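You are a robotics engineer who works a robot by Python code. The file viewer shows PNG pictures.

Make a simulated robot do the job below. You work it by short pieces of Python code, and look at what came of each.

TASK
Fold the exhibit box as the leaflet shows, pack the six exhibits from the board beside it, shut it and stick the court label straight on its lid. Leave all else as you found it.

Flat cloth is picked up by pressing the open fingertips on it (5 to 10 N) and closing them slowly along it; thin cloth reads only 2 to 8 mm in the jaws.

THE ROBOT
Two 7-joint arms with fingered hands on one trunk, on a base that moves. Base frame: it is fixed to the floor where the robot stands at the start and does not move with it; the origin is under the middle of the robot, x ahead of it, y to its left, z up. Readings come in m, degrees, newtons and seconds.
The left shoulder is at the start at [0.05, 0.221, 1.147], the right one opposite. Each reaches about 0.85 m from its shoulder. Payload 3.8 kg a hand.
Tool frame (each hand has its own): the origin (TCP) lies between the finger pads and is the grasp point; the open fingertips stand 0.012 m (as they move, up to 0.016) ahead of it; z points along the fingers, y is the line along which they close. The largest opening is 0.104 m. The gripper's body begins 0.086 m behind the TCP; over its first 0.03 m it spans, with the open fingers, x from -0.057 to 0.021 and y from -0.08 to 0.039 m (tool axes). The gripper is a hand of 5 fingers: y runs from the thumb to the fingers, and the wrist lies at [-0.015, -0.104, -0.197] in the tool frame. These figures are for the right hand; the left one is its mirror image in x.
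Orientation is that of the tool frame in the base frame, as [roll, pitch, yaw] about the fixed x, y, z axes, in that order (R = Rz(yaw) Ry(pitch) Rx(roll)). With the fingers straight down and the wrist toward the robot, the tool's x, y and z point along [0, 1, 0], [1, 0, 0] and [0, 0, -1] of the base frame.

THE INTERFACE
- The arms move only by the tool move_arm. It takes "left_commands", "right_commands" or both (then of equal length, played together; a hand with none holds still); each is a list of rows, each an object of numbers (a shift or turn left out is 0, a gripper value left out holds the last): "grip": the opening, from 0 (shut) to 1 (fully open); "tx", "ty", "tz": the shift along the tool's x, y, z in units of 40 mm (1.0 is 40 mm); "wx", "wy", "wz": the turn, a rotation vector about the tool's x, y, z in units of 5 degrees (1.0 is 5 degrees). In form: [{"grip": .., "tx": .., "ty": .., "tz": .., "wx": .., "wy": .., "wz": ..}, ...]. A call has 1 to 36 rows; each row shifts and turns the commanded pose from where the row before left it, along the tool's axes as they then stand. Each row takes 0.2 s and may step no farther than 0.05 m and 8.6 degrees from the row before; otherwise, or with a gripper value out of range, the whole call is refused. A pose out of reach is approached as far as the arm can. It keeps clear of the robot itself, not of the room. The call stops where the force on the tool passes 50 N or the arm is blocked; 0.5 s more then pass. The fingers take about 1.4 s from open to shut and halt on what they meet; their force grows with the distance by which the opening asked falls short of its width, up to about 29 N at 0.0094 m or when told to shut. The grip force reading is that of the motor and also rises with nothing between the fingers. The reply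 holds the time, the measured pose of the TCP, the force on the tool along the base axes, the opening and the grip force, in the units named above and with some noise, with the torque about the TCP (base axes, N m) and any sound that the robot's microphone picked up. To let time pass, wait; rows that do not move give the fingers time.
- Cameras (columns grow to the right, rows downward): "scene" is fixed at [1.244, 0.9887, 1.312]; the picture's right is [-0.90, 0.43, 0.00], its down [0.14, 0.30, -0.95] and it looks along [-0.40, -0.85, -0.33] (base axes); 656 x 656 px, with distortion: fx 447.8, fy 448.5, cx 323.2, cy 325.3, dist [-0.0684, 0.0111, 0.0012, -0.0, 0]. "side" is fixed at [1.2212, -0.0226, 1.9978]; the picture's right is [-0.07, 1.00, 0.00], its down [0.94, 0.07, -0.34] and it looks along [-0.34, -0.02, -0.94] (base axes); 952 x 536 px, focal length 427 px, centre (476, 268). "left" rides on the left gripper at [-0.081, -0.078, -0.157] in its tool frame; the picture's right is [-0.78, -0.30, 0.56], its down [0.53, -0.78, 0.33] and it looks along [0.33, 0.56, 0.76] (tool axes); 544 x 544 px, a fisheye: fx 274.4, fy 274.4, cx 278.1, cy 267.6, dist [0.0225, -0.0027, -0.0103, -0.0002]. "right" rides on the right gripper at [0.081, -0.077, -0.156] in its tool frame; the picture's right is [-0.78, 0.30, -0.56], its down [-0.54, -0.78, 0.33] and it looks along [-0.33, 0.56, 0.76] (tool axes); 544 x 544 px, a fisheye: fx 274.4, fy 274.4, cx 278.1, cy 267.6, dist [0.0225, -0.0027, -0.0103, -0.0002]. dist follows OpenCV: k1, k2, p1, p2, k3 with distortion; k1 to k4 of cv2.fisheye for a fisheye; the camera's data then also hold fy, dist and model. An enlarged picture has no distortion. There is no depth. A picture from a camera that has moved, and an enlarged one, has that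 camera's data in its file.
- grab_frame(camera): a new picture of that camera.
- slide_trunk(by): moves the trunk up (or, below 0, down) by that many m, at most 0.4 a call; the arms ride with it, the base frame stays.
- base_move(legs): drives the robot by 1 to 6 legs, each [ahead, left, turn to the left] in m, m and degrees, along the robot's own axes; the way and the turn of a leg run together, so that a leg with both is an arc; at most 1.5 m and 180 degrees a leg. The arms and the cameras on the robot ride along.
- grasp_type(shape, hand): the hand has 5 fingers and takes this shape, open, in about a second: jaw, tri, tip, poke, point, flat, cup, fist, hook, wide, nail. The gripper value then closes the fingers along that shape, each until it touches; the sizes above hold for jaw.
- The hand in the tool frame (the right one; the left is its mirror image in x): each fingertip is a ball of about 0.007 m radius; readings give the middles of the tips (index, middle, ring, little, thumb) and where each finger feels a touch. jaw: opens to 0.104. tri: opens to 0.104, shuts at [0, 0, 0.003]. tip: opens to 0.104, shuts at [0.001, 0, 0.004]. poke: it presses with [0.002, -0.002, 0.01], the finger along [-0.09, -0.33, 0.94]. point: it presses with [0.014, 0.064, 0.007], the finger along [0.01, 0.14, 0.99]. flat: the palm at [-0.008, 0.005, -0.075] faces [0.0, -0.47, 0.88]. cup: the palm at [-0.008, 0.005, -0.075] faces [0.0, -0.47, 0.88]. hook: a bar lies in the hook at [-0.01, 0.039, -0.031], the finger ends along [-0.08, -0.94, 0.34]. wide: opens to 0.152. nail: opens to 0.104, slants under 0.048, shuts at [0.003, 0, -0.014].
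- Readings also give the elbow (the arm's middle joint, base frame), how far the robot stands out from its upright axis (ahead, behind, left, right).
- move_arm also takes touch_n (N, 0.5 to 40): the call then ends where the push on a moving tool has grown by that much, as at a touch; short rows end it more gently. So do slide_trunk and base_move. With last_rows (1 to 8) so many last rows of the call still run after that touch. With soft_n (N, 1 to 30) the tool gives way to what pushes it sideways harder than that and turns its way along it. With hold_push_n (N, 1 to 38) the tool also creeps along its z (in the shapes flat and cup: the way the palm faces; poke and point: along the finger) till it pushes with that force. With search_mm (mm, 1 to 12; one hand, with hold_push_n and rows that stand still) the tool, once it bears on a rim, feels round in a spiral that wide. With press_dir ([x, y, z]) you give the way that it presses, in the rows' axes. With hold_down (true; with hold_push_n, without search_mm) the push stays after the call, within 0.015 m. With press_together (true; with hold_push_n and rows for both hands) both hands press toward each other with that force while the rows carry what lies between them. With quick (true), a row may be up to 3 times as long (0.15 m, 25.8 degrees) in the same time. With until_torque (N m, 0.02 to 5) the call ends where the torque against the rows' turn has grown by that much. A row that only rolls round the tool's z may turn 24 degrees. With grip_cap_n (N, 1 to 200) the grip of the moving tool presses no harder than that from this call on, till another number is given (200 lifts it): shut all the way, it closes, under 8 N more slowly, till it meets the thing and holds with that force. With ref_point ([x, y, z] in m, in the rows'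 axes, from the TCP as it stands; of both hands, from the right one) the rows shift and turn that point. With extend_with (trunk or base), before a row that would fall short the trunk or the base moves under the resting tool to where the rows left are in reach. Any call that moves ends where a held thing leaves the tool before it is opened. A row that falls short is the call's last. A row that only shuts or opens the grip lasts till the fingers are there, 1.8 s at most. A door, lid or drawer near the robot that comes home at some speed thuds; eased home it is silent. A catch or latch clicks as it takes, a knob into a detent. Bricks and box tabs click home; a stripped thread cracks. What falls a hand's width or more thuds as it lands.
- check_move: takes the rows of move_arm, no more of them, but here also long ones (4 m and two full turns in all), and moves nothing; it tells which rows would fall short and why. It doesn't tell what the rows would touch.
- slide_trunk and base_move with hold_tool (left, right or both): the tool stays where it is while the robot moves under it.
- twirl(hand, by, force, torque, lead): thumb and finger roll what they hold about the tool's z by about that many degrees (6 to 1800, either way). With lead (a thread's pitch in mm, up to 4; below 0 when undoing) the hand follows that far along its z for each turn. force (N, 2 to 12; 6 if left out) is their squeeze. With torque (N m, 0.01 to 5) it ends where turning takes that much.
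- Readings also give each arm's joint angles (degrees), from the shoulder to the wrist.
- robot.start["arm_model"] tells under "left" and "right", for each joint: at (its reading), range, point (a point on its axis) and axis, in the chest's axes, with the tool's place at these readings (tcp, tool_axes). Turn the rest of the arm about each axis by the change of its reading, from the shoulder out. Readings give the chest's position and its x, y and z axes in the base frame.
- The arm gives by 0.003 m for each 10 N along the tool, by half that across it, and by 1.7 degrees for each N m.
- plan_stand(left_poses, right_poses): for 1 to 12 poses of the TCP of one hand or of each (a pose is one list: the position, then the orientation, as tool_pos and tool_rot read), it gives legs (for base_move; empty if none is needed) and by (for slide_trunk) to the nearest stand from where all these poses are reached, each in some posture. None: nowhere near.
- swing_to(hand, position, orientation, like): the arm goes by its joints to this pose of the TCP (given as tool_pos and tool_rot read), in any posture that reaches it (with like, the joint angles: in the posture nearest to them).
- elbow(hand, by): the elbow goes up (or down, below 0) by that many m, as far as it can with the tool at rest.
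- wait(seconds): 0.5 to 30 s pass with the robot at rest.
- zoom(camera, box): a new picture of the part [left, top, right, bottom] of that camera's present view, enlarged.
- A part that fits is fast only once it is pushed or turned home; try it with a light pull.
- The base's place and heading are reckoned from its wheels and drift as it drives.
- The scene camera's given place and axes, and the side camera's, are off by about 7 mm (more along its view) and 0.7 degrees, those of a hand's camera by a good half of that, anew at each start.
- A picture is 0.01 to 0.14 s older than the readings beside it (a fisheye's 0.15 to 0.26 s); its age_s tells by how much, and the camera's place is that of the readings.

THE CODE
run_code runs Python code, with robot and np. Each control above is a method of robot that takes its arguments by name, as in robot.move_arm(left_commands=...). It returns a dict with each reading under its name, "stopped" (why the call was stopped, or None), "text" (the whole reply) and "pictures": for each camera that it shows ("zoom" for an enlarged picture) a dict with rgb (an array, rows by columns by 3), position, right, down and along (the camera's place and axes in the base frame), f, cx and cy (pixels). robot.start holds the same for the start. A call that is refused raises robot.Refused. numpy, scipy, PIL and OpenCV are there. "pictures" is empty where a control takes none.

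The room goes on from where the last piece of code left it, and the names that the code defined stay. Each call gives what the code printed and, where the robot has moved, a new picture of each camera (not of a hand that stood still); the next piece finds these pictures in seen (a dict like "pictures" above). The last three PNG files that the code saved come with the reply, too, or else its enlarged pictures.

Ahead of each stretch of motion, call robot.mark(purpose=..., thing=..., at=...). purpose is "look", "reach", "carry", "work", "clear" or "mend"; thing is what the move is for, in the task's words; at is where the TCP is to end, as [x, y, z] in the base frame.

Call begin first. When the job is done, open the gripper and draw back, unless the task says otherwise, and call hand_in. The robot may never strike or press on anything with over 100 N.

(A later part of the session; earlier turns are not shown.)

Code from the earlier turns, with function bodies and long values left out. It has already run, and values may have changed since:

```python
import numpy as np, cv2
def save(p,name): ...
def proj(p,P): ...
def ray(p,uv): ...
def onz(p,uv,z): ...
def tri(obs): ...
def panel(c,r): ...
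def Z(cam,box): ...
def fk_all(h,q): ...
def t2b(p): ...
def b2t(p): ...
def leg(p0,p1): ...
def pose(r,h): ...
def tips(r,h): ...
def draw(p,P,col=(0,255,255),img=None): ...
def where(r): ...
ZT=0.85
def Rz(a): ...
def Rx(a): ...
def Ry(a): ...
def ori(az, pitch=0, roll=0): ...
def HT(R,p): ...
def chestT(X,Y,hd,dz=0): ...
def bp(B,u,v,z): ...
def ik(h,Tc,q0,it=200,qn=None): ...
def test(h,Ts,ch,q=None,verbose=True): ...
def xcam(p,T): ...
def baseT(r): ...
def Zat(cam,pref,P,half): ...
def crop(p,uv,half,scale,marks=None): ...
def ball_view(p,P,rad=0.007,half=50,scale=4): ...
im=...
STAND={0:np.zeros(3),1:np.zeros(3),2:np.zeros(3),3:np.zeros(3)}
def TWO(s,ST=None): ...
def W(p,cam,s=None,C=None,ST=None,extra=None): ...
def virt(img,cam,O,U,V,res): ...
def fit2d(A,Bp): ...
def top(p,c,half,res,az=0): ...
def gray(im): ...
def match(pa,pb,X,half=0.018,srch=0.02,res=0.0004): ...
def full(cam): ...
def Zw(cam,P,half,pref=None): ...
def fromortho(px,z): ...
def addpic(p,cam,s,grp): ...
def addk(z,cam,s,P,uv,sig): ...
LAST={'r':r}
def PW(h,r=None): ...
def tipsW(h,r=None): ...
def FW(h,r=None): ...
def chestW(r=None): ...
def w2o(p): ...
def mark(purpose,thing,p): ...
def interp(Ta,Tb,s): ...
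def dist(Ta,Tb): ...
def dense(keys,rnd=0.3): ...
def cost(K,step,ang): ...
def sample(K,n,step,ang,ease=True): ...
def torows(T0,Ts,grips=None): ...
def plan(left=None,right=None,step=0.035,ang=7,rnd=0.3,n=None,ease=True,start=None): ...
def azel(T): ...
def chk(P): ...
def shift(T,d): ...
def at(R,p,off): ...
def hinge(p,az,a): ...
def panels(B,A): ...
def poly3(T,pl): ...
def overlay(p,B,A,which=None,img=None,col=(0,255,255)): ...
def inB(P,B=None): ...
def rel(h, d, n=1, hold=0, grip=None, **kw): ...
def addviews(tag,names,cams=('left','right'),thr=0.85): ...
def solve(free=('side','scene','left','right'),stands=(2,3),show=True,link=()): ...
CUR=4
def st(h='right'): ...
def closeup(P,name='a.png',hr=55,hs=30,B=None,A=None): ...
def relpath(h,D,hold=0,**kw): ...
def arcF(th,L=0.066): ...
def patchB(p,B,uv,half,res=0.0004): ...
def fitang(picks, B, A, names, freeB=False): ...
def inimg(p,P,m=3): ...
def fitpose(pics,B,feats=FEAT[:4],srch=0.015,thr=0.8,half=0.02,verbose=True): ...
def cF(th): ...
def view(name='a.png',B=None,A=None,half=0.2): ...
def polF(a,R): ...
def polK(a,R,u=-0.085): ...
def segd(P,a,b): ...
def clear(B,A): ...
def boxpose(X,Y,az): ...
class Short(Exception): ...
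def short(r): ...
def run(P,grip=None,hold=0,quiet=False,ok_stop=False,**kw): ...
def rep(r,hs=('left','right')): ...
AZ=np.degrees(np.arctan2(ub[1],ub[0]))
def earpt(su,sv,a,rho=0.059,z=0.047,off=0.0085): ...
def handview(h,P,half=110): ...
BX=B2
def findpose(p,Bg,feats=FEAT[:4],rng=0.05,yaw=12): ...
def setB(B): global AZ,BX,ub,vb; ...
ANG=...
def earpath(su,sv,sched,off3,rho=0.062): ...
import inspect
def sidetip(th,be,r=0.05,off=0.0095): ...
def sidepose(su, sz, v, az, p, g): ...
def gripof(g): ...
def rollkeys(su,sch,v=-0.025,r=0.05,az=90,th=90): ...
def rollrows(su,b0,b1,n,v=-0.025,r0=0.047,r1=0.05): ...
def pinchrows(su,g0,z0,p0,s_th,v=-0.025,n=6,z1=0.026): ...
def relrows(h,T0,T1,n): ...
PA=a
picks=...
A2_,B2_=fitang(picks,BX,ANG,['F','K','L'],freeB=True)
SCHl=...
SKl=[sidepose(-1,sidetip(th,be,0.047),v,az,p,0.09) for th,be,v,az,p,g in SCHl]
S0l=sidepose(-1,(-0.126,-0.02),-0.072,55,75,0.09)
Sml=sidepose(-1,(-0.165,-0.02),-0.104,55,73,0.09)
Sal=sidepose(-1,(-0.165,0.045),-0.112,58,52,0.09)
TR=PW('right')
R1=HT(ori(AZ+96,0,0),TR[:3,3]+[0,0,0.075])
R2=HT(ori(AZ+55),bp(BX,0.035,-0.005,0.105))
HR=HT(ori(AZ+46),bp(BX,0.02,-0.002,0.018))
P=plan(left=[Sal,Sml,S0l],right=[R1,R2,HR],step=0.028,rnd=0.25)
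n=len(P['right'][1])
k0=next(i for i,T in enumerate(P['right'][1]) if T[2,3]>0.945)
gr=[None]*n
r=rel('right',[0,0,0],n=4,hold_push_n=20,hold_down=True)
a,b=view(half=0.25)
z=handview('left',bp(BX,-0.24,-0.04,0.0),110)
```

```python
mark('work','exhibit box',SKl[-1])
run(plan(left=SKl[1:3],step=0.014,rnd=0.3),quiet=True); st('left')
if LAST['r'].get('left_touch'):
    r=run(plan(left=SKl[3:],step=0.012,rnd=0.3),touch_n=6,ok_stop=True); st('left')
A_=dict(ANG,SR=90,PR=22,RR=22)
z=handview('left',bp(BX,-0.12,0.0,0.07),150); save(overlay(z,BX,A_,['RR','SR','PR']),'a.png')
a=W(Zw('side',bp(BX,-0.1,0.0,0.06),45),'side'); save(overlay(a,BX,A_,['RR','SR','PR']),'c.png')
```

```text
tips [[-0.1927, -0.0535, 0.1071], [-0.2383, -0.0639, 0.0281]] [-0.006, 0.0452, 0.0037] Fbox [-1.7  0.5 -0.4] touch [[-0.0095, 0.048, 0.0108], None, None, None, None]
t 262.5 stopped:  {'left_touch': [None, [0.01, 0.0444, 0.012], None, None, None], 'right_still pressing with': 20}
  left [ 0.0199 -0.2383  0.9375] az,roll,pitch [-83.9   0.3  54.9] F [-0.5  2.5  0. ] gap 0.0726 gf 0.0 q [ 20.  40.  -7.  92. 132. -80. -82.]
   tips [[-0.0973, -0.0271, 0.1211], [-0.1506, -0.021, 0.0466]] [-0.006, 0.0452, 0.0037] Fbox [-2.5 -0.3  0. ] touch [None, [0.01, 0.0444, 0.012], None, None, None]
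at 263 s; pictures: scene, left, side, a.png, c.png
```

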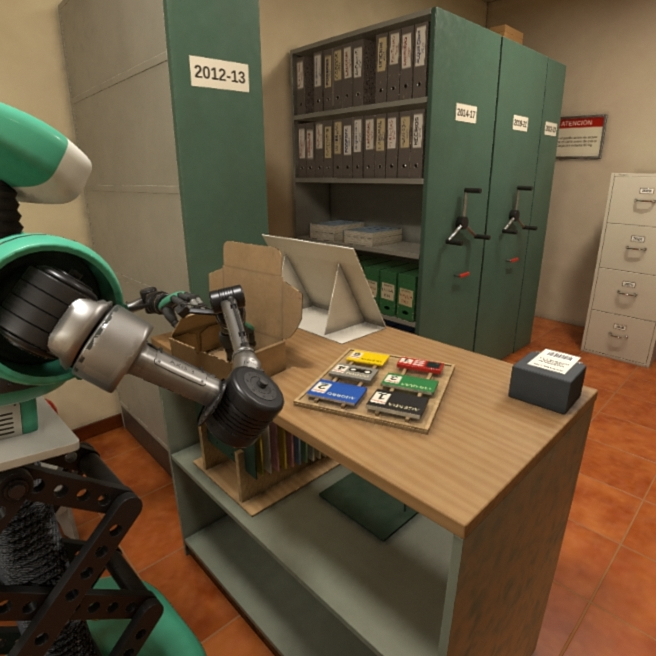

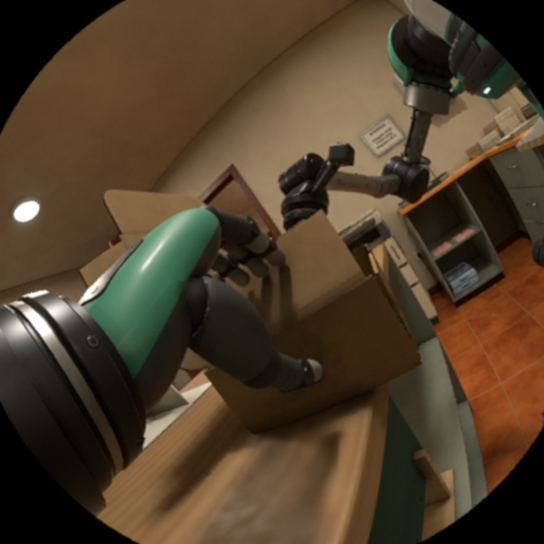

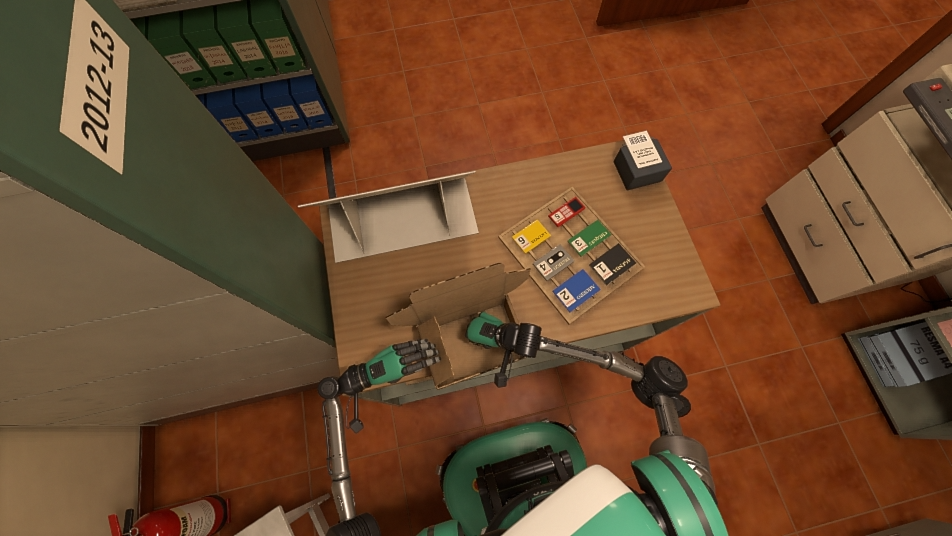

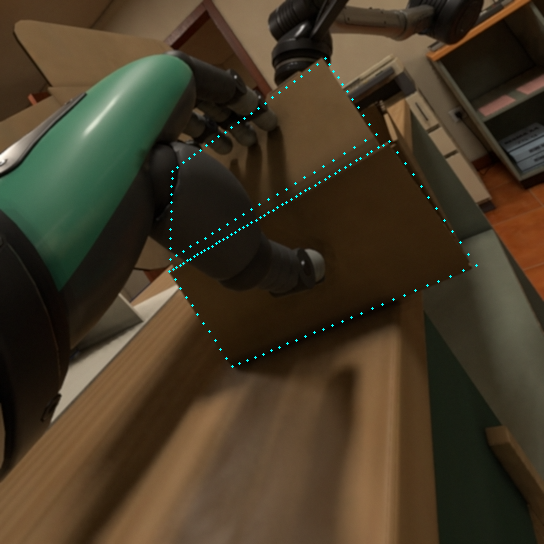

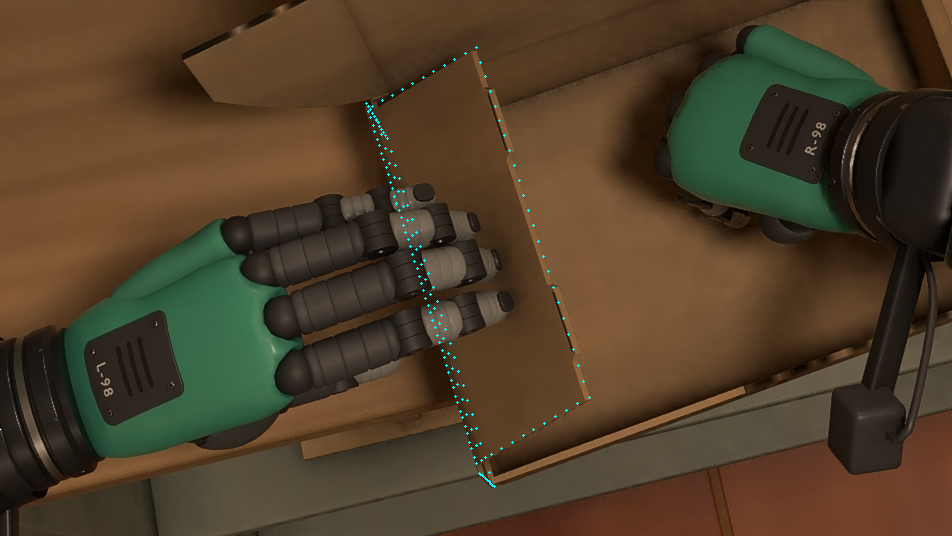

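```python
K,G=rollrows(-1,45,152,14)
gs=[];last=0.09
for g in G:
    if g<=last-0.0032 and g<0.083 and len(gs)>3: gs.append(gripof(g)); last=g
    else: gs.append(None)
gs[1]=gripof(0.085)
# poses for the rows in which the opening is held wider than the exact value keep the index on its arc
K=[sidepose(-1,sidetip(90,be,np.interp(be,[45,90],[0.047,0.05])),-0.025,90,np.interp(be,[45,68,90,112,135,158,180],[55,50,38,24,11,3,0]),(0.085 if i<5 else G[i])) for i,be in enumerate(np.linspace(45,152,15)[1:])]
mark('work','exhibit box',K[-1])
r=run({'left':(PW('left'),K)},grip={'left':gs},touch_n=10,ok_stop=True); st('left')
if not r['stopped']:
    K2=[]
    for f in np.linspace(0,1,7)[1:]:
        g=0.0497+(0.02-0.0497)*f; p=5+4*f; z=0.0368+(0.033-0.0368)*f
        K2.append(sidepose(-1,(-0.008+0.001*f+g*np.cos(np.radians(p)),z),-0.025,90,p,g))
    r=run({'left':(PW('left'),K2)},grip={'left':[gripof(g) for g in np.linspace(0.043,0.015,6)]},hold=3); st('left')
z=handview('right',bp(BX,-0.117,0.0,0.03),90); save(np.clip(z['rgb']*1.3,0,255).astype(np.uint8),'b.png')
a=W(Zw('side',bp(BX,-0.1,0.0,0.06),45),'side'); save(a['rgb'],'c.png')
```

```text
t 266.5 stopped:  {'left_touch': [[-0.0062, 0.0202, 0.0061], [0.0113, 0.0201, 0.0063], None, None, [0.0002, -0.017, 0.0031]], 'right_still pressing with': 20}
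  left [ 0.0258 -0.2558  0.8884] az,roll,pitch [-84.1  -0.2   5.3] F [-0.4 -1.   1.5] gap 0.0375 gf 4.9 q [ 44.  49. -33. 105.  93. -79. -51.]
   tips [[-0.0832, -0.0233, 0.0369], [-0.1318, -0.017, 0.0328]] [-0.0062, 0.0251, 0.0026] Fbox [ 1.  -0.5  1.5] touch [[-0.0062, 0.0202, 0.0061], [0.0113, 0.0201, 0.0063], None, None, [0.0002, -0.017, 0.0031]]
t 268.8 stopped:  {'left_mean force': [-6.06, 6.68, 3.09], 'left_touch': [[-0.0062, 0.0138, 0.0047], [0.0108, 0.0138, 0.0043], [0.028, 0.0129, 0.0013], [0.0431, 0.0113, -0.0108], [0.0005, -0.0078, 0.0017]], 'right_mean force': [-1.49, -4.14, 20.26], 'right_still pressing with': 20}
  left [ 0.0219 -0.2466  0.8861] az,roll,pitch [-84.    0.    9.1] F [ 5.8 -8.9  3.7] gap 0.0209 gf 23.8 q [ 40.  51. -30. 105.  98. -77. -55.]
   tips [[-0.0995, -0.0252, 0.0344], [-0.1303, -0.0192, 0.0311]] [-0.0053, 0.0181, 0.0034] Fbox [9.5 4.8 3.7] touch [[-0.0062, 0.0138, 0.0047], [0.0108, 0.0138, 0.0043], [0.028, 0.0129, 0.0013], [0.0431, 0.0113, -0.0108], [0.0005, -0.0078, 0.0017]]
at 269 s; pictures: scene, left, side, b.png, c.png
```

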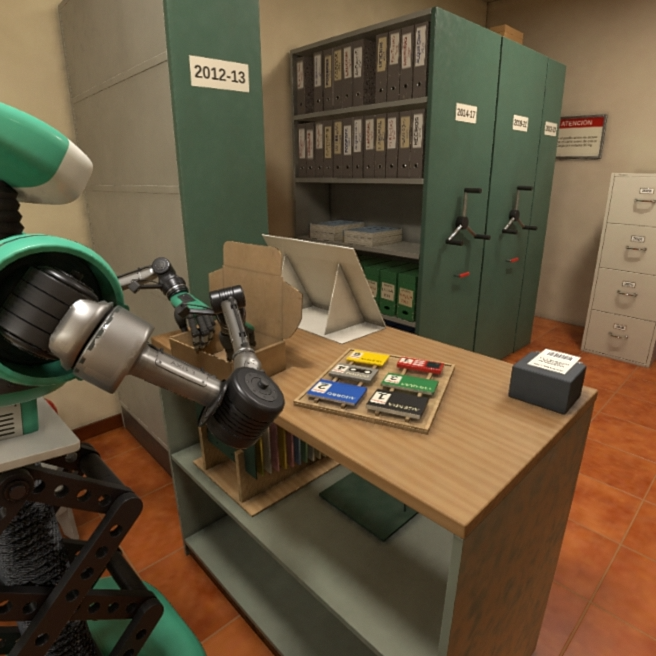

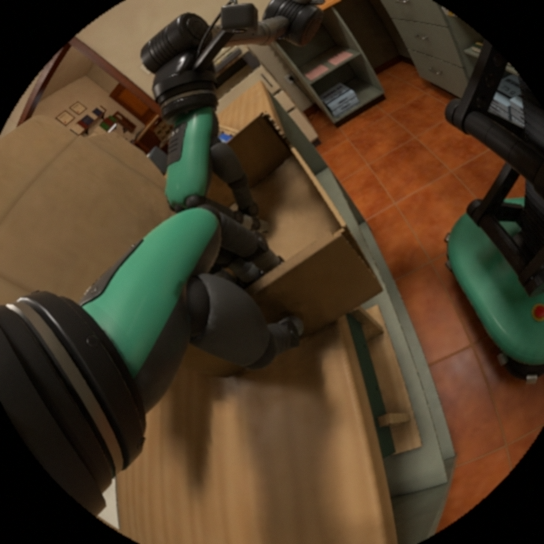

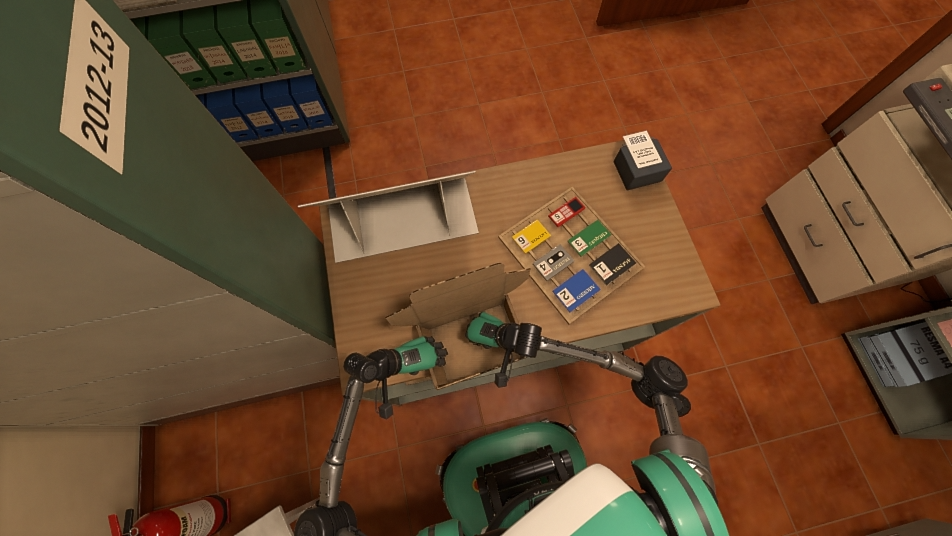

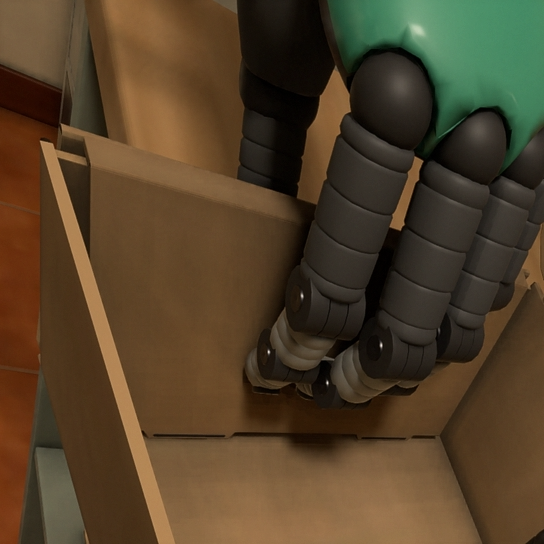

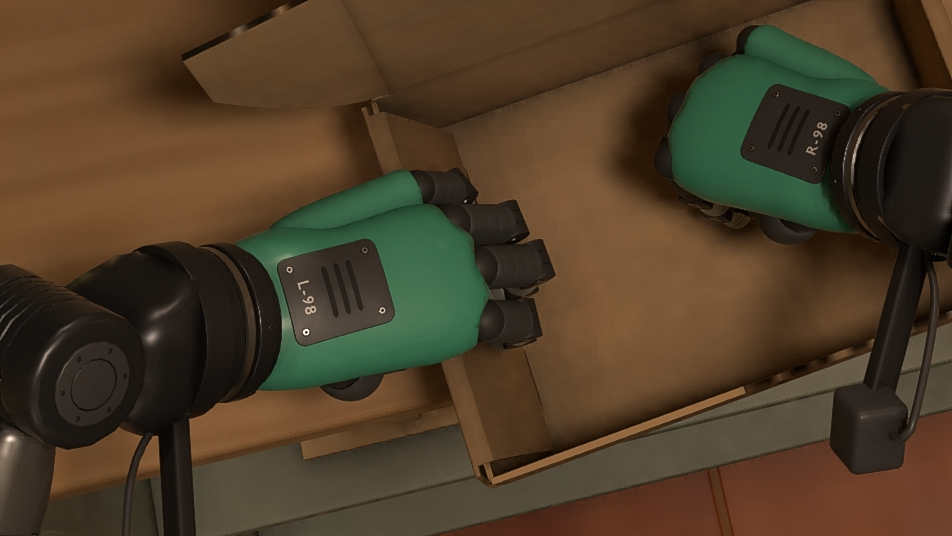

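```python
T0=PW('left'); d=BX[:3,:3]@np.array([0.001,0.002,0.005])
T1=HT(ori(AZ-90,9.1+8,0),T0[:3,3]+d)
rows=relrows('left',T0,T1,4); rows[0]['grip']=0.0
r=robot.move_arm(left_commands=rows+[dict(tx=0.0)]*3); LAST['r']=r; rep(r,['left']); st('left')
z=handview('right',bp(BX,-0.117,0.0,0.02),80); save(np.clip(z['rgb']*1.3,0,255).astype(np.uint8),'b.png')
```

```text
t 272.8 stopped:  {'left_mean force': [3.06, -1.32, 0.22], 'left_touch': [[-0.0044, 0.0054, 0.0012], [0.0115, 0.0051, 0.001], [0.0272, 0.006, -0.0035], [0.0404, 0.0089, -0.0142], [-0.0014, -0.0053, 0.0028]], 'right_mean force': [-1.85, -0.47, 20.36], 'right_still pressing with': 20}
  left [ 0.0229 -0.2442  0.8872] az,roll,pitch [-84.2   0.   16.6] F [-3.   1.7 -0.6] gap 0.011 gf 29.2 q [ 35.  51. -26. 103. 104. -75. -61.]
   tips [[-0.1117, -0.0213, 0.0362], [-0.1291, -0.02, 0.0332]] [-0.0026, 0.0082, 0.0022] Fbox [-2.  -2.8 -0.6] touch [[-0.0044, 0.0054, 0.0012], [0.0115, 0.0051, 0.001], [0.0272, 0.006, -0.0035], [0.0404, 0.0089, -0.0142], [-0.0014, -0.0053, 0.0028]]
at 273 s; pictures: scene, left, side, b.png
```

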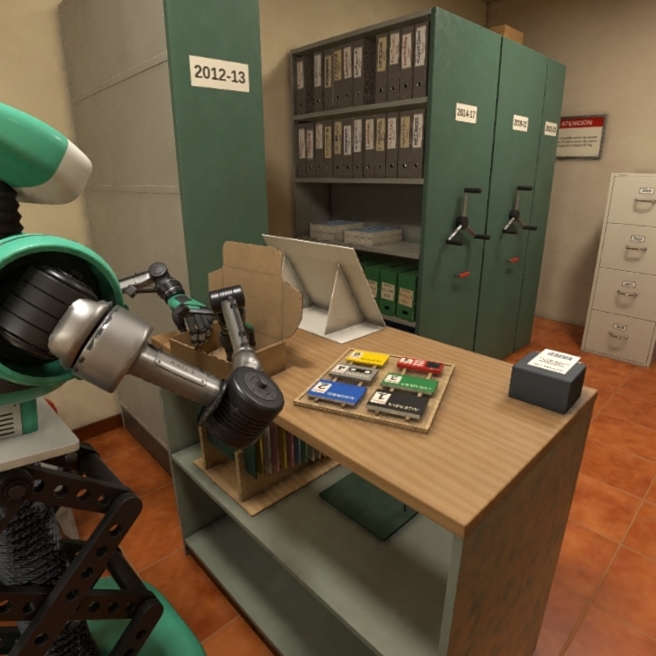

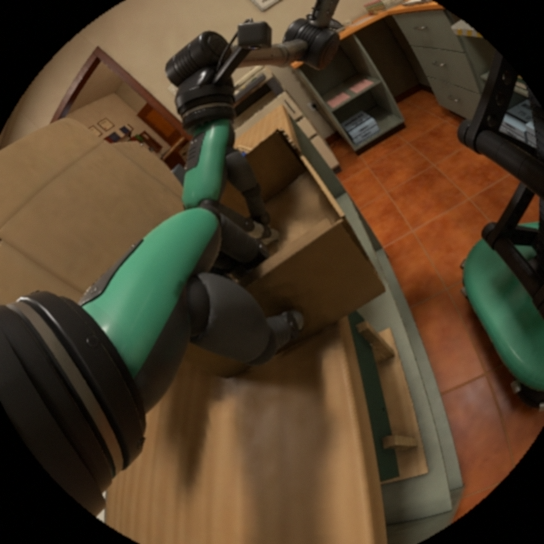

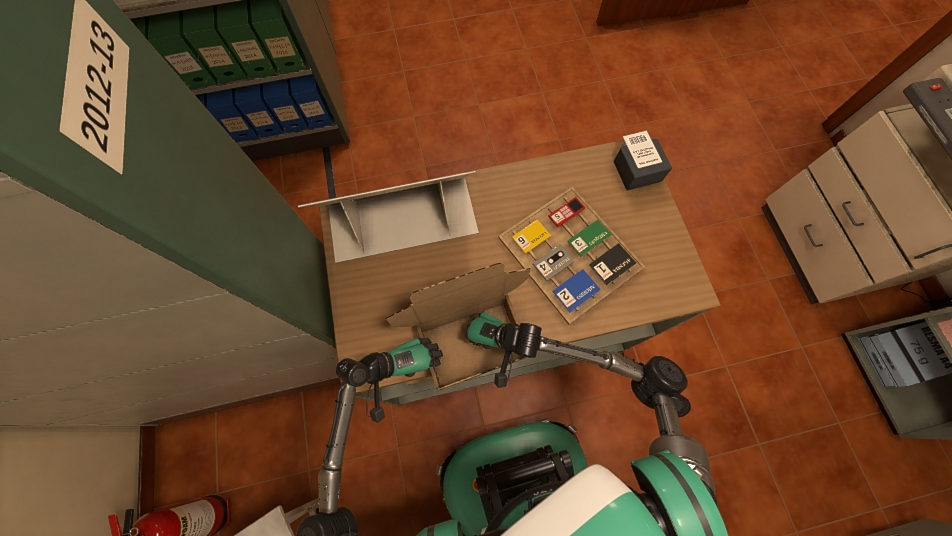

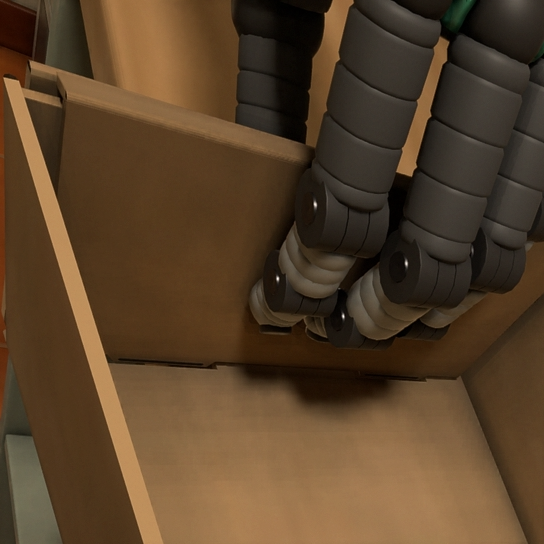

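```python
T0=PW('left'); d=BX[:3,:3]@np.array([-0.001,-0.001,-0.002])
T1=HT(ori(AZ-90,3,0),T0[:3,3]+d)
rows=relrows('left',T0,T1,3)+[dict(grip=0.16),dict(tx=0.0),dict(tx=0.0)]
r=robot.move_arm(left_commands=rows); LAST['r']=r; rep(r,['left']); st('left')
z=handview('right',bp(BX,-0.117,0.0,0.02),80); save(np.clip(z['rgb']*1.3,0,255).astype(np.uint8),'b.png')
e=W(Zw('side',np.array([0.245,-0.69,0.87]),78),'side'); save(e['rgb'],'c.png'); PE=e
```

```text
t 277.1 stopped:  {'left_mean force': [-0.41, 0.71, -0.02], 'right_mean force': [-0.98, -1.41, 20.25], 'right_still pressing with': 20, 'heard': 'click, click'}
  left [ 0.0223 -0.2439  0.8865] az,roll,pitch [-83.7   0.    3.2] F [ 0.5 -0.3 -0.9] gap 0.0177 gf 0.0 q [ 43.  51. -33. 106.  93. -80. -51.]
   tips [[-0.1081, -0.0287, 0.0326], [-0.1335, -0.0215, 0.0329]] [-0.0095, 0.0122, 0.0034] Fbox [ 0.4  0.5 -0.9] touch None
at 277 s; pictures: scene, left, side, b.png, c.png
```

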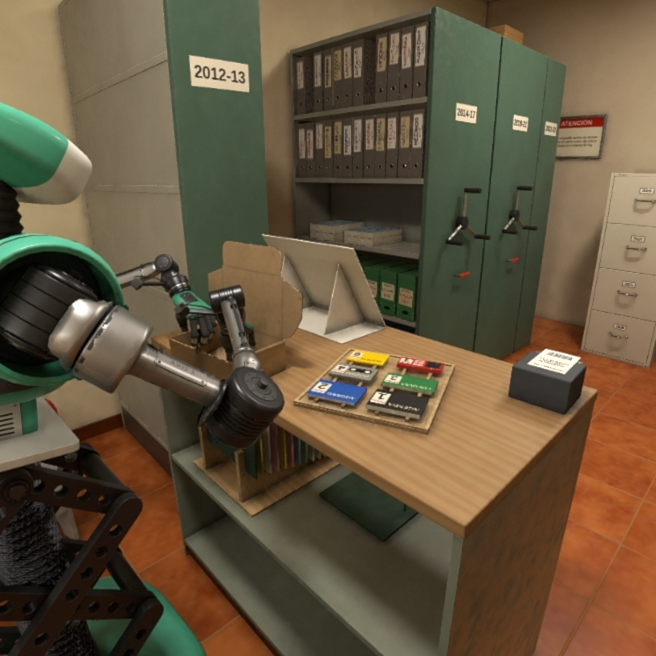

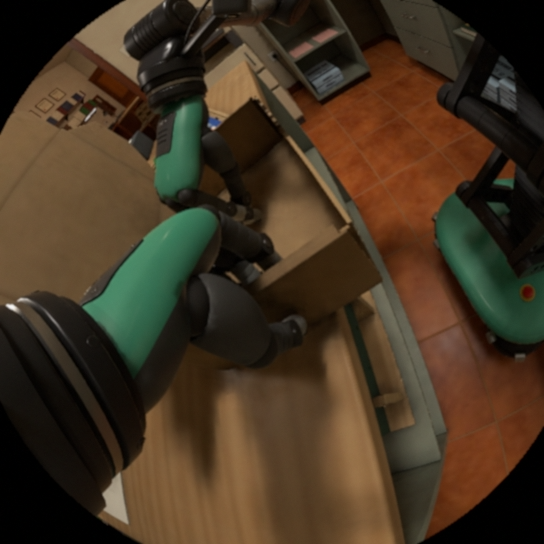

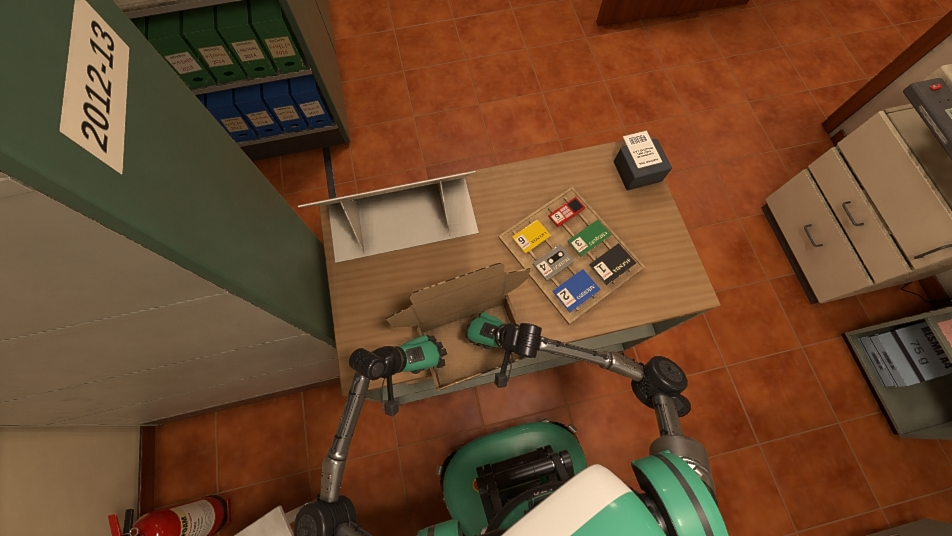

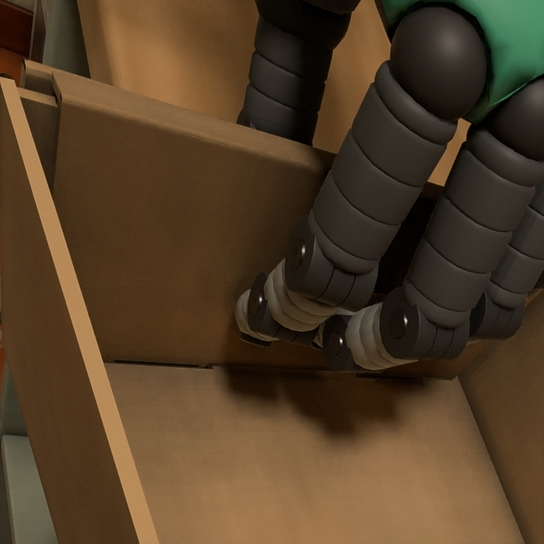

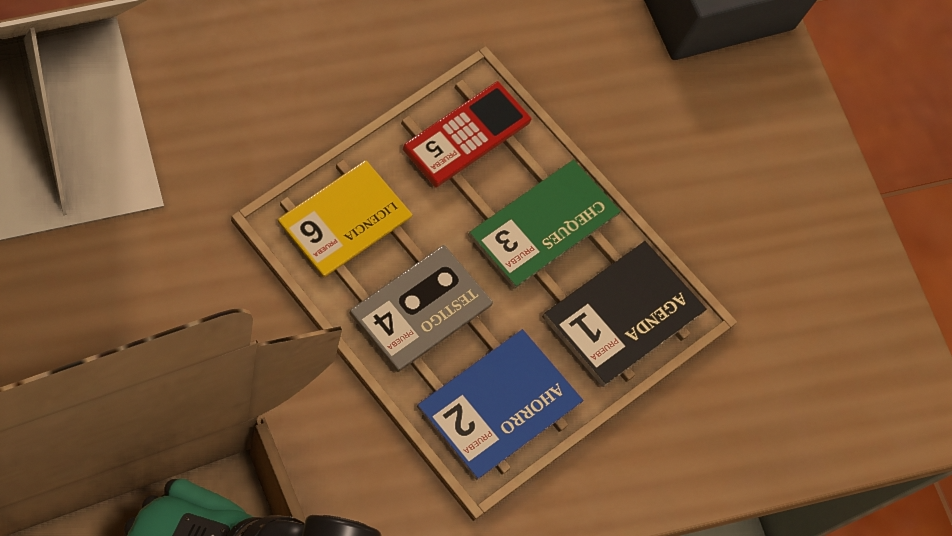

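```python
ANG.update(SR=90,PR=90,RR=90)
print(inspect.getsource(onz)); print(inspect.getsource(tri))
CP={6:[(278,219),(364,160),(413,212),(325,273)],5:[(404,144),(498,81),(532,117),(437,182)],4:[(351,307),(443,246),(492,301),(398,366)],3:[(471,231),(576,160),(621,209),(517,282)],2:[(418,404),(523,329),(583,399),(478,476)],1:[(544,313),(646,241),(708,307),(604,381)]}
ZT={1:0.874,2:0.870,3:0.872,4:0.873,5:0.876,6:0.870}
EX={}
for k,c in CP.items():
    Q=np.array([onz(PE,uv,ZT[k]) for uv in c]); L=((Q[1]-Q[0])+(Q[2]-Q[3]))/2; Wd=((Q[0]-Q[3])+(Q[1]-Q[2]))/2
    az=np.degrees(np.arctan2(L[1],L[0]))+90
    EX[k]=dict(c=Q.mean(0),L=np.linalg.norm(L),W=np.linalg.norm(Wd),az=az,Q=Q)
    print(k,np.round(Q.mean(0),4),'L %.4f W %.4f az %.1f / %.1f'%(np.linalg.norm(L),np.linalg.norm(Wd),az,np.degrees(np.arctan2(Wd[1],Wd[0]))))
PS=W(Zw('scene',np.array([0.24,-0.69,0.87]),85),'scene')
im=PS['rgb'].copy()
for k in EX:
    for u in proj(PS,EX[k]['Q']): cv2.circle(im,(int(round(u[0])),int(round(u[1]))),2,(255,0,255),-1)
save(cv2.resize(im[180:520],None,fx=2,fy=2,interpolation=cv2.INTER_CUBIC),'a.png')
PS2=W(Zw('scene',np.array([0.17,-0.72,0.865]),50),'scene'); save(PS2['rgb'],'b.png')
PS3=W(Zw('scene',np.array([0.31,-0.66,0.865]),50),'scene'); save(PS3['rgb'],'c.png')
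```

```text
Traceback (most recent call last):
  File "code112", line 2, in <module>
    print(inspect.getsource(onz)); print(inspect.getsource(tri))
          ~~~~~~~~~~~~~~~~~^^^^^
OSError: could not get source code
at 277 s; pictures: none, as the robot has not moved
```

```python
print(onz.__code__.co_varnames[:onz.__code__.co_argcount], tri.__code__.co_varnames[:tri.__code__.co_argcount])
CP={6:[(278,219),(364,160),(413,212),(325,273)],5:[(404,144),(498,81),(532,117),(437,182)],4:[(351,307),(443,246),(492,301),(398,366)],3:[(471,231),(576,160),(621,209),(517,282)],2:[(418,404),(523,329),(583,399),(478,476)],1:[(544,313),(646,241),(708,307),(604,381)]}
ZT={1:0.874,2:0.870,3:0.872,4:0.873,5:0.876,6:0.870}
def onzW(p,uv,z):
    d=ray(p,uv); return p['position']+d*(z-p['position'][2])/d[2]
EX={}
for k,c in CP.items():
    Q=np.array([onzW(PE,uv,ZT[k]) for uv in c]); L=((Q[1]-Q[0])+(Q[2]-Q[3]))/2; Wd=((Q[0]-Q[3])+(Q[1]-Q[2]))/2
    az=np.degrees(np.arctan2(L[1],L[0]))+90
    EX[k]=dict(c=Q.mean(0),L=np.linalg.norm(L),W=np.linalg.norm(Wd),az=az,Q=Q)
    print(k,np.round(Q.mean(0),4),'L %.4f W %.4f az %.1f / %.1f'%(np.linalg.norm(L),np.linalg.norm(Wd),az,np.degrees(np.arctan2(Wd[1],Wd[0]))))
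def dots(p,P,im=None,col=(255,0,255)):
    im=p['rgb'].copy() if im is None else im
    for u in proj(p,np.atleast_2d(P)):
        if abs(u).max()<3000: cv2.circle(im,(int(round(u[0])),int(round(u[1]))),2,col,-1)
    return im
AQ=np.vstack([EX[k]['Q'] for k in EX])
PS2=W(Zw('scene',np.array([0.17,-0.72,0.865]),56),'scene'); save(dots(PS2,AQ),'b.png')
PS3=W(Zw('scene',np.array([0.31,-0.66,0.865]),56),'scene'); save(dots(PS3,AQ),'c.png')
```

```text
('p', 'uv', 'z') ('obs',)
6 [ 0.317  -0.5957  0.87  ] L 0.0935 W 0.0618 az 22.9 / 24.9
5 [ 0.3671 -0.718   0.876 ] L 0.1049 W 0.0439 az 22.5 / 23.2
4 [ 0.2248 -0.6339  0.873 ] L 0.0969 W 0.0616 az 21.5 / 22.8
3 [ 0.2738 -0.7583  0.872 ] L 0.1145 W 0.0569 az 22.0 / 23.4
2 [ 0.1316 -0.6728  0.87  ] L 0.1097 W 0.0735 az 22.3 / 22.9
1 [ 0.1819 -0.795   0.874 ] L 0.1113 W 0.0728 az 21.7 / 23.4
at 280 s; pictures: b.png, c.png
```

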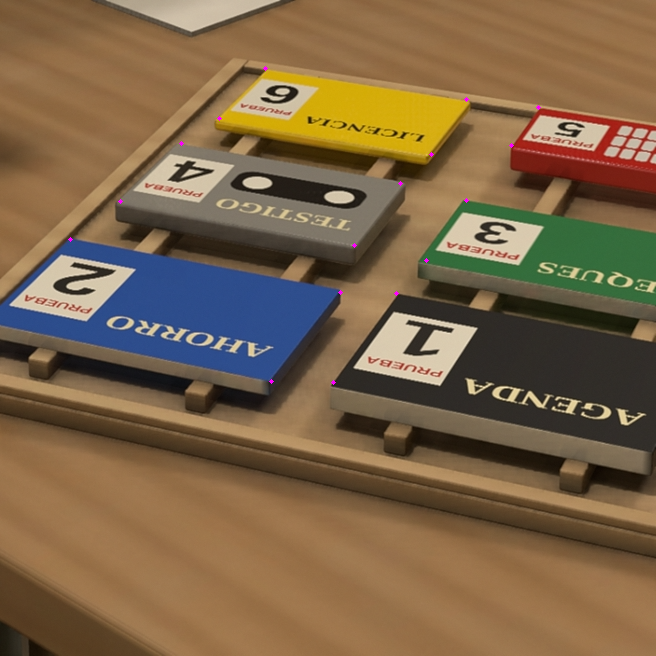

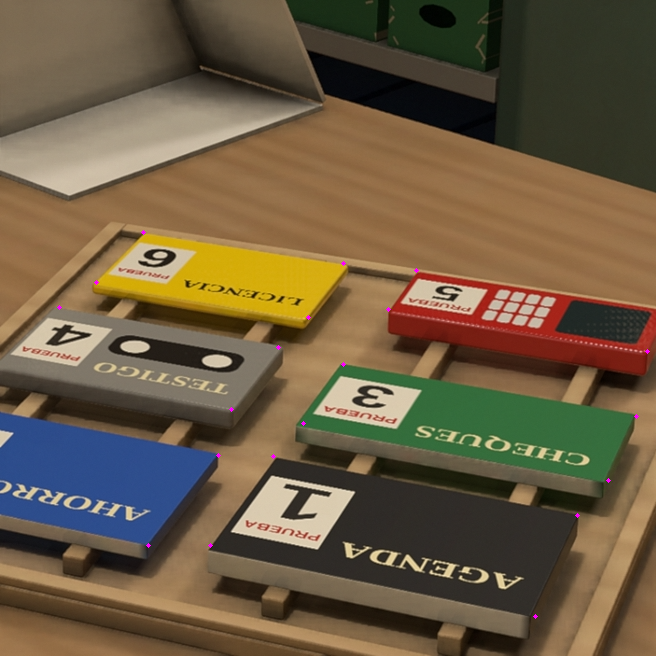

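```python
TH={1:0.011,2:0.006,3:0.008,4:0.010,5:0.013,6:0.006}
def pickpose(k,dz=0):
    e=EX[k]; R=ori(22.5); return at(R,np.array([e['c'][0],e['c'][1],0.866+max(TH[k]/2,0.0035)+dz]),[-0.001,0,0.0035])
for k in (1,2,3,4,6,5):
    print(k,robot.check_move(right_commands=torows(PW('right'),[shift(PW('right'),[0,0,0.1]),pickpose(k,0.1),pickpose(k)]))['text'].split('\n')[0])
ch=chestW()
for dx in (0,0.06,0.09):
    print(dx); _=test('right',[pickpose(k) for k in (1,3,6,5)],shift(ch,[dx,0,0]),np.array([55,30,-50,80,60,-70,10.]))
print(STAND, CUR)
```

```text
1 every row is in reach
2 every row is in reach
3 every row is in reach
4 every row is in reach
6 every row is in reach
5 right hand would fall short: row 2, 3 (row 2: the arm is stretched; short by 0.038 m and 2.0 degrees; the last pose is in reach with the trunk moved by -0.1 m; with extend_with the robot looks for a place from which the rows are in reach)
0
r err 0.0000 [ 43.  58. -25.  84.  71. -64. -13.] marg 51 el [-0.23 -0.88  1.03] wr [ 0.09 -0.85  1.07]
r err 0.0000 [ 62.  37. -29.  56.  59. -66. -22.] marg 49 el [-0.14 -0.8   1.03] wr [ 0.18 -0.81  1.07]
r err 0.0000 [ 70.  18. -35.  46.  45. -63. -10.] marg 41 el [-0.1  -0.71  1.04] wr [ 0.23 -0.65  1.07]
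r err 0.0252 [ 84.  17. -31.  14.  54. -54. -36.] marg 12 el [-0.08 -0.7   1.1 ] wr [ 0.24 -0.76  1.07]
0.06
r err 0.0000 [ 30.  74. -24.  99.  79. -54.  -6.] marg 45 el [-0.23 -0.92  1.07] wr [ 0.09 -0.85  1.07]
r err 0.0000 [ 50.  49. -28.  78.  64. -66. -12.] marg 49 el [-0.14 -0.85  1.02] wr [ 0.18 -0.81  1.07]
r err 0.0000 [ 59.  29. -36.  73.  46. -69.   2.] marg 46 el [-0.08 -0.76  1.  ] wr [ 0.23 -0.65  1.07]
r err 0.0000 [ 70.  28. -30.  44.  54. -65. -24.] marg 42 el [-0.05 -0.76  1.04] wr [ 0.28 -0.77  1.07]
0.09
r err 0.0000 [ 28.  86. -30. 106.  86. -44.  -3.] marg 38 el [-0.22 -0.93  1.13] wr [ 0.09 -0.85  1.07]
r err 0.0000 [ 44.  56. -27.  87.  66. -65.  -8.] marg 50 el [-0.14 -0.87  1.02] wr [ 0.18 -0.81  1.07]
r err 0.0000 [ 55.  34. -36.  83.  46. -70.   7.] marg 45 el [-0.06 -0.78  0.99] wr [ 0.23 -0.65  1.07]
r err 0.0000 [ 62.  35. -30.  60.  56. -67. -17.] marg 48 el [-0.05 -0.79  1.02] wr [ 0.28 -0.77  1.07]
{0: array([0., 0., 0.]), 1: array([0., 0., 0.]), 2: array([-0.07070727, -0.00886166,  0.07724255]), 3: array([-0.06492411, -0.01250378,  0.07006618]), 4: array([-0.06521234, -0.00846239,  0.07129229])} 4
at 282 s; pictures: scene, side
```

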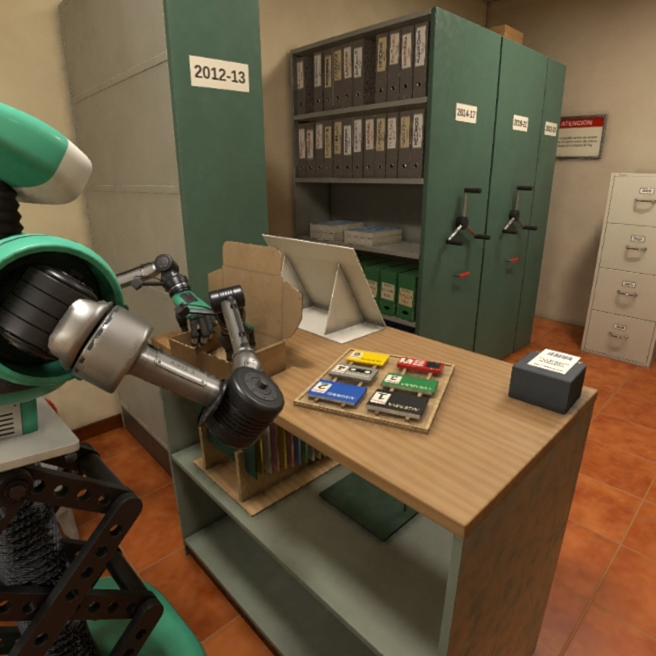

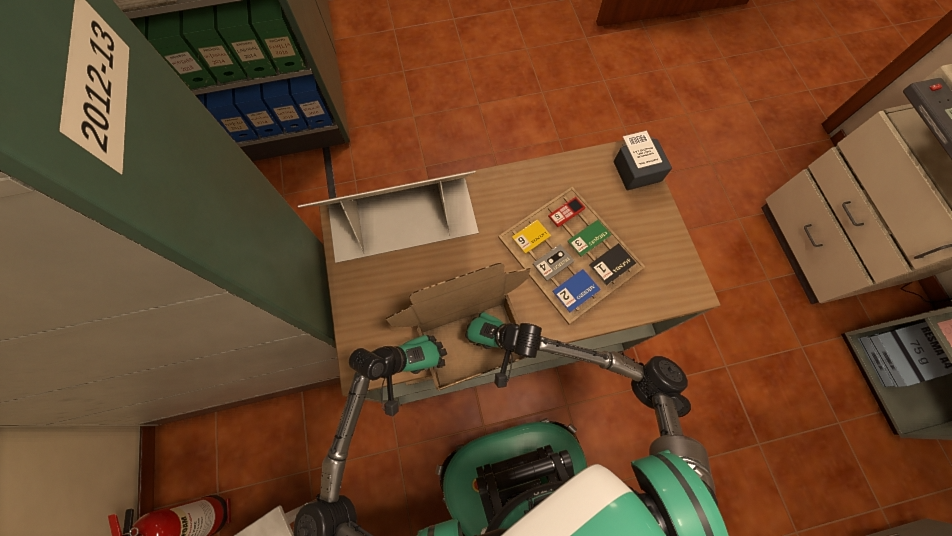

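```python
BOLD=BX.copy(); BN=boxpose(0.10,-0.33,-87.0)
mark('carry','exhibit box',BN@np.linalg.inv(BOLD)@PW('left'))
t=PW('right')[:3,:3].T@np.array([0,0,0.015])/0.04
r=robot.move_arm(right_commands=[dict(tx=float(t[0]),ty=float(t[1]),tz=float(t[2]))]*2,left_commands=[dict(grip=0.0),dict(tx=0.0)]); LAST['r']=r; rep(r)
TL=PW('left'); TR=PW('right'); TLn=BN@np.linalg.inv(BOLD)@TL; TLn=HT(Rz(-3)@TLn[:3,:3],TLn[:3,3])
Ru=HT(ori(48),bp(BOLD,0.025,-0.005,0.115)); Rm=HT(ori(32),[0.08,-0.62,0.965]); H1=pickpose(1,0.06)
P=plan(left=[TLn],right=[Ru,Rm,H1],step=0.035,rnd=0.25)
n=len(P['right'][1]); k0=next(i for i,T in enumerate(P['right'][1]) if T[2,3]>0.945); print(n,k0)
fs=np.clip((np.arange(n)-k0)/(n-1-k0),0,1); fs=fs*fs*(3-2*fs)
P['left']=(TL,[interp(TL,TLn,f) for f in fs])
r=run(P)
LAST['r']=robot.grasp_type(shape='tri',hand='right'); print(LAST['r']['right_fingertips'])
setB(BN); a,b=view(half=0.22); save(overlay(a,BX,ANG),'a.png'); save(a['rgb'],'b.png'); PA=a
z=handview('right',EX[1]['c'],120); save(dots(z,AQ),'c.png'); PH=z
```

```text
t 283.4 stopped:  {'left_touch': [[-0.0055, 0.0068, 0.0037], [0.0085, 0.0032, 0.0028], [0.0259, -0.001, -0.0021], None, [-0.0012, -0.0046, 0.0018]], 'heard': 'click, click'}
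  left [ 0.0226 -0.2439  0.8869] az,roll,pitch [-83.7  -0.1   3.3] F [ 0.6  1.3 -0.3] gap 0.0045 gf 29.0 q [ 43.  51. -33. 106.  93. -80. -50.]
  right [ 0.0537 -0.382   0.8848] az,roll,pitch [52.  -0.1 -0.2] F [-0.7 -0.2 -0.3] gap 0.0 gf 29.2 q [ 57.  28. -56. 109.  49. -74.  15.]
17 2
t 287.3 stopped:  {'left_touch': [[-0.0085, 0.0062, 0.0036], [0.0105, 0.0029, 0.0027], [0.0265, 0.0007, -0.0003], [0.0418, -0.0001, -0.0135], [-0.0019, -0.0054, 0.0033]]}
  left [ 0.0751 -0.2081  0.8859] az,roll,pitch [-89.5  -0.1   3.5] F [-0.7 -0.2 -0.2] gap 0.003 gf 28.5 q [ 52.  44. -35.  87.  94. -89. -64.]
  right [ 0.1826 -0.7935  0.932 ] az,roll,pitch [22.4  0.2  0.3] F [-0.1 -0.7  0. ] gap 0.0 gf 28.9 q [ 50.  61. -28.  86.  74. -69. -11.]
[[0.0084, 0.0541, 0.0055], [-0.0103, 0.0551, 0.0052], [-0.0259, -0.0079, -0.0532], [-0.0364, -0.0095, -0.0565], [-0.0011, -0.0532, 0.0026]]
at 288 s; pictures: scene, right, left, side, a.png, b.png, c.png
```

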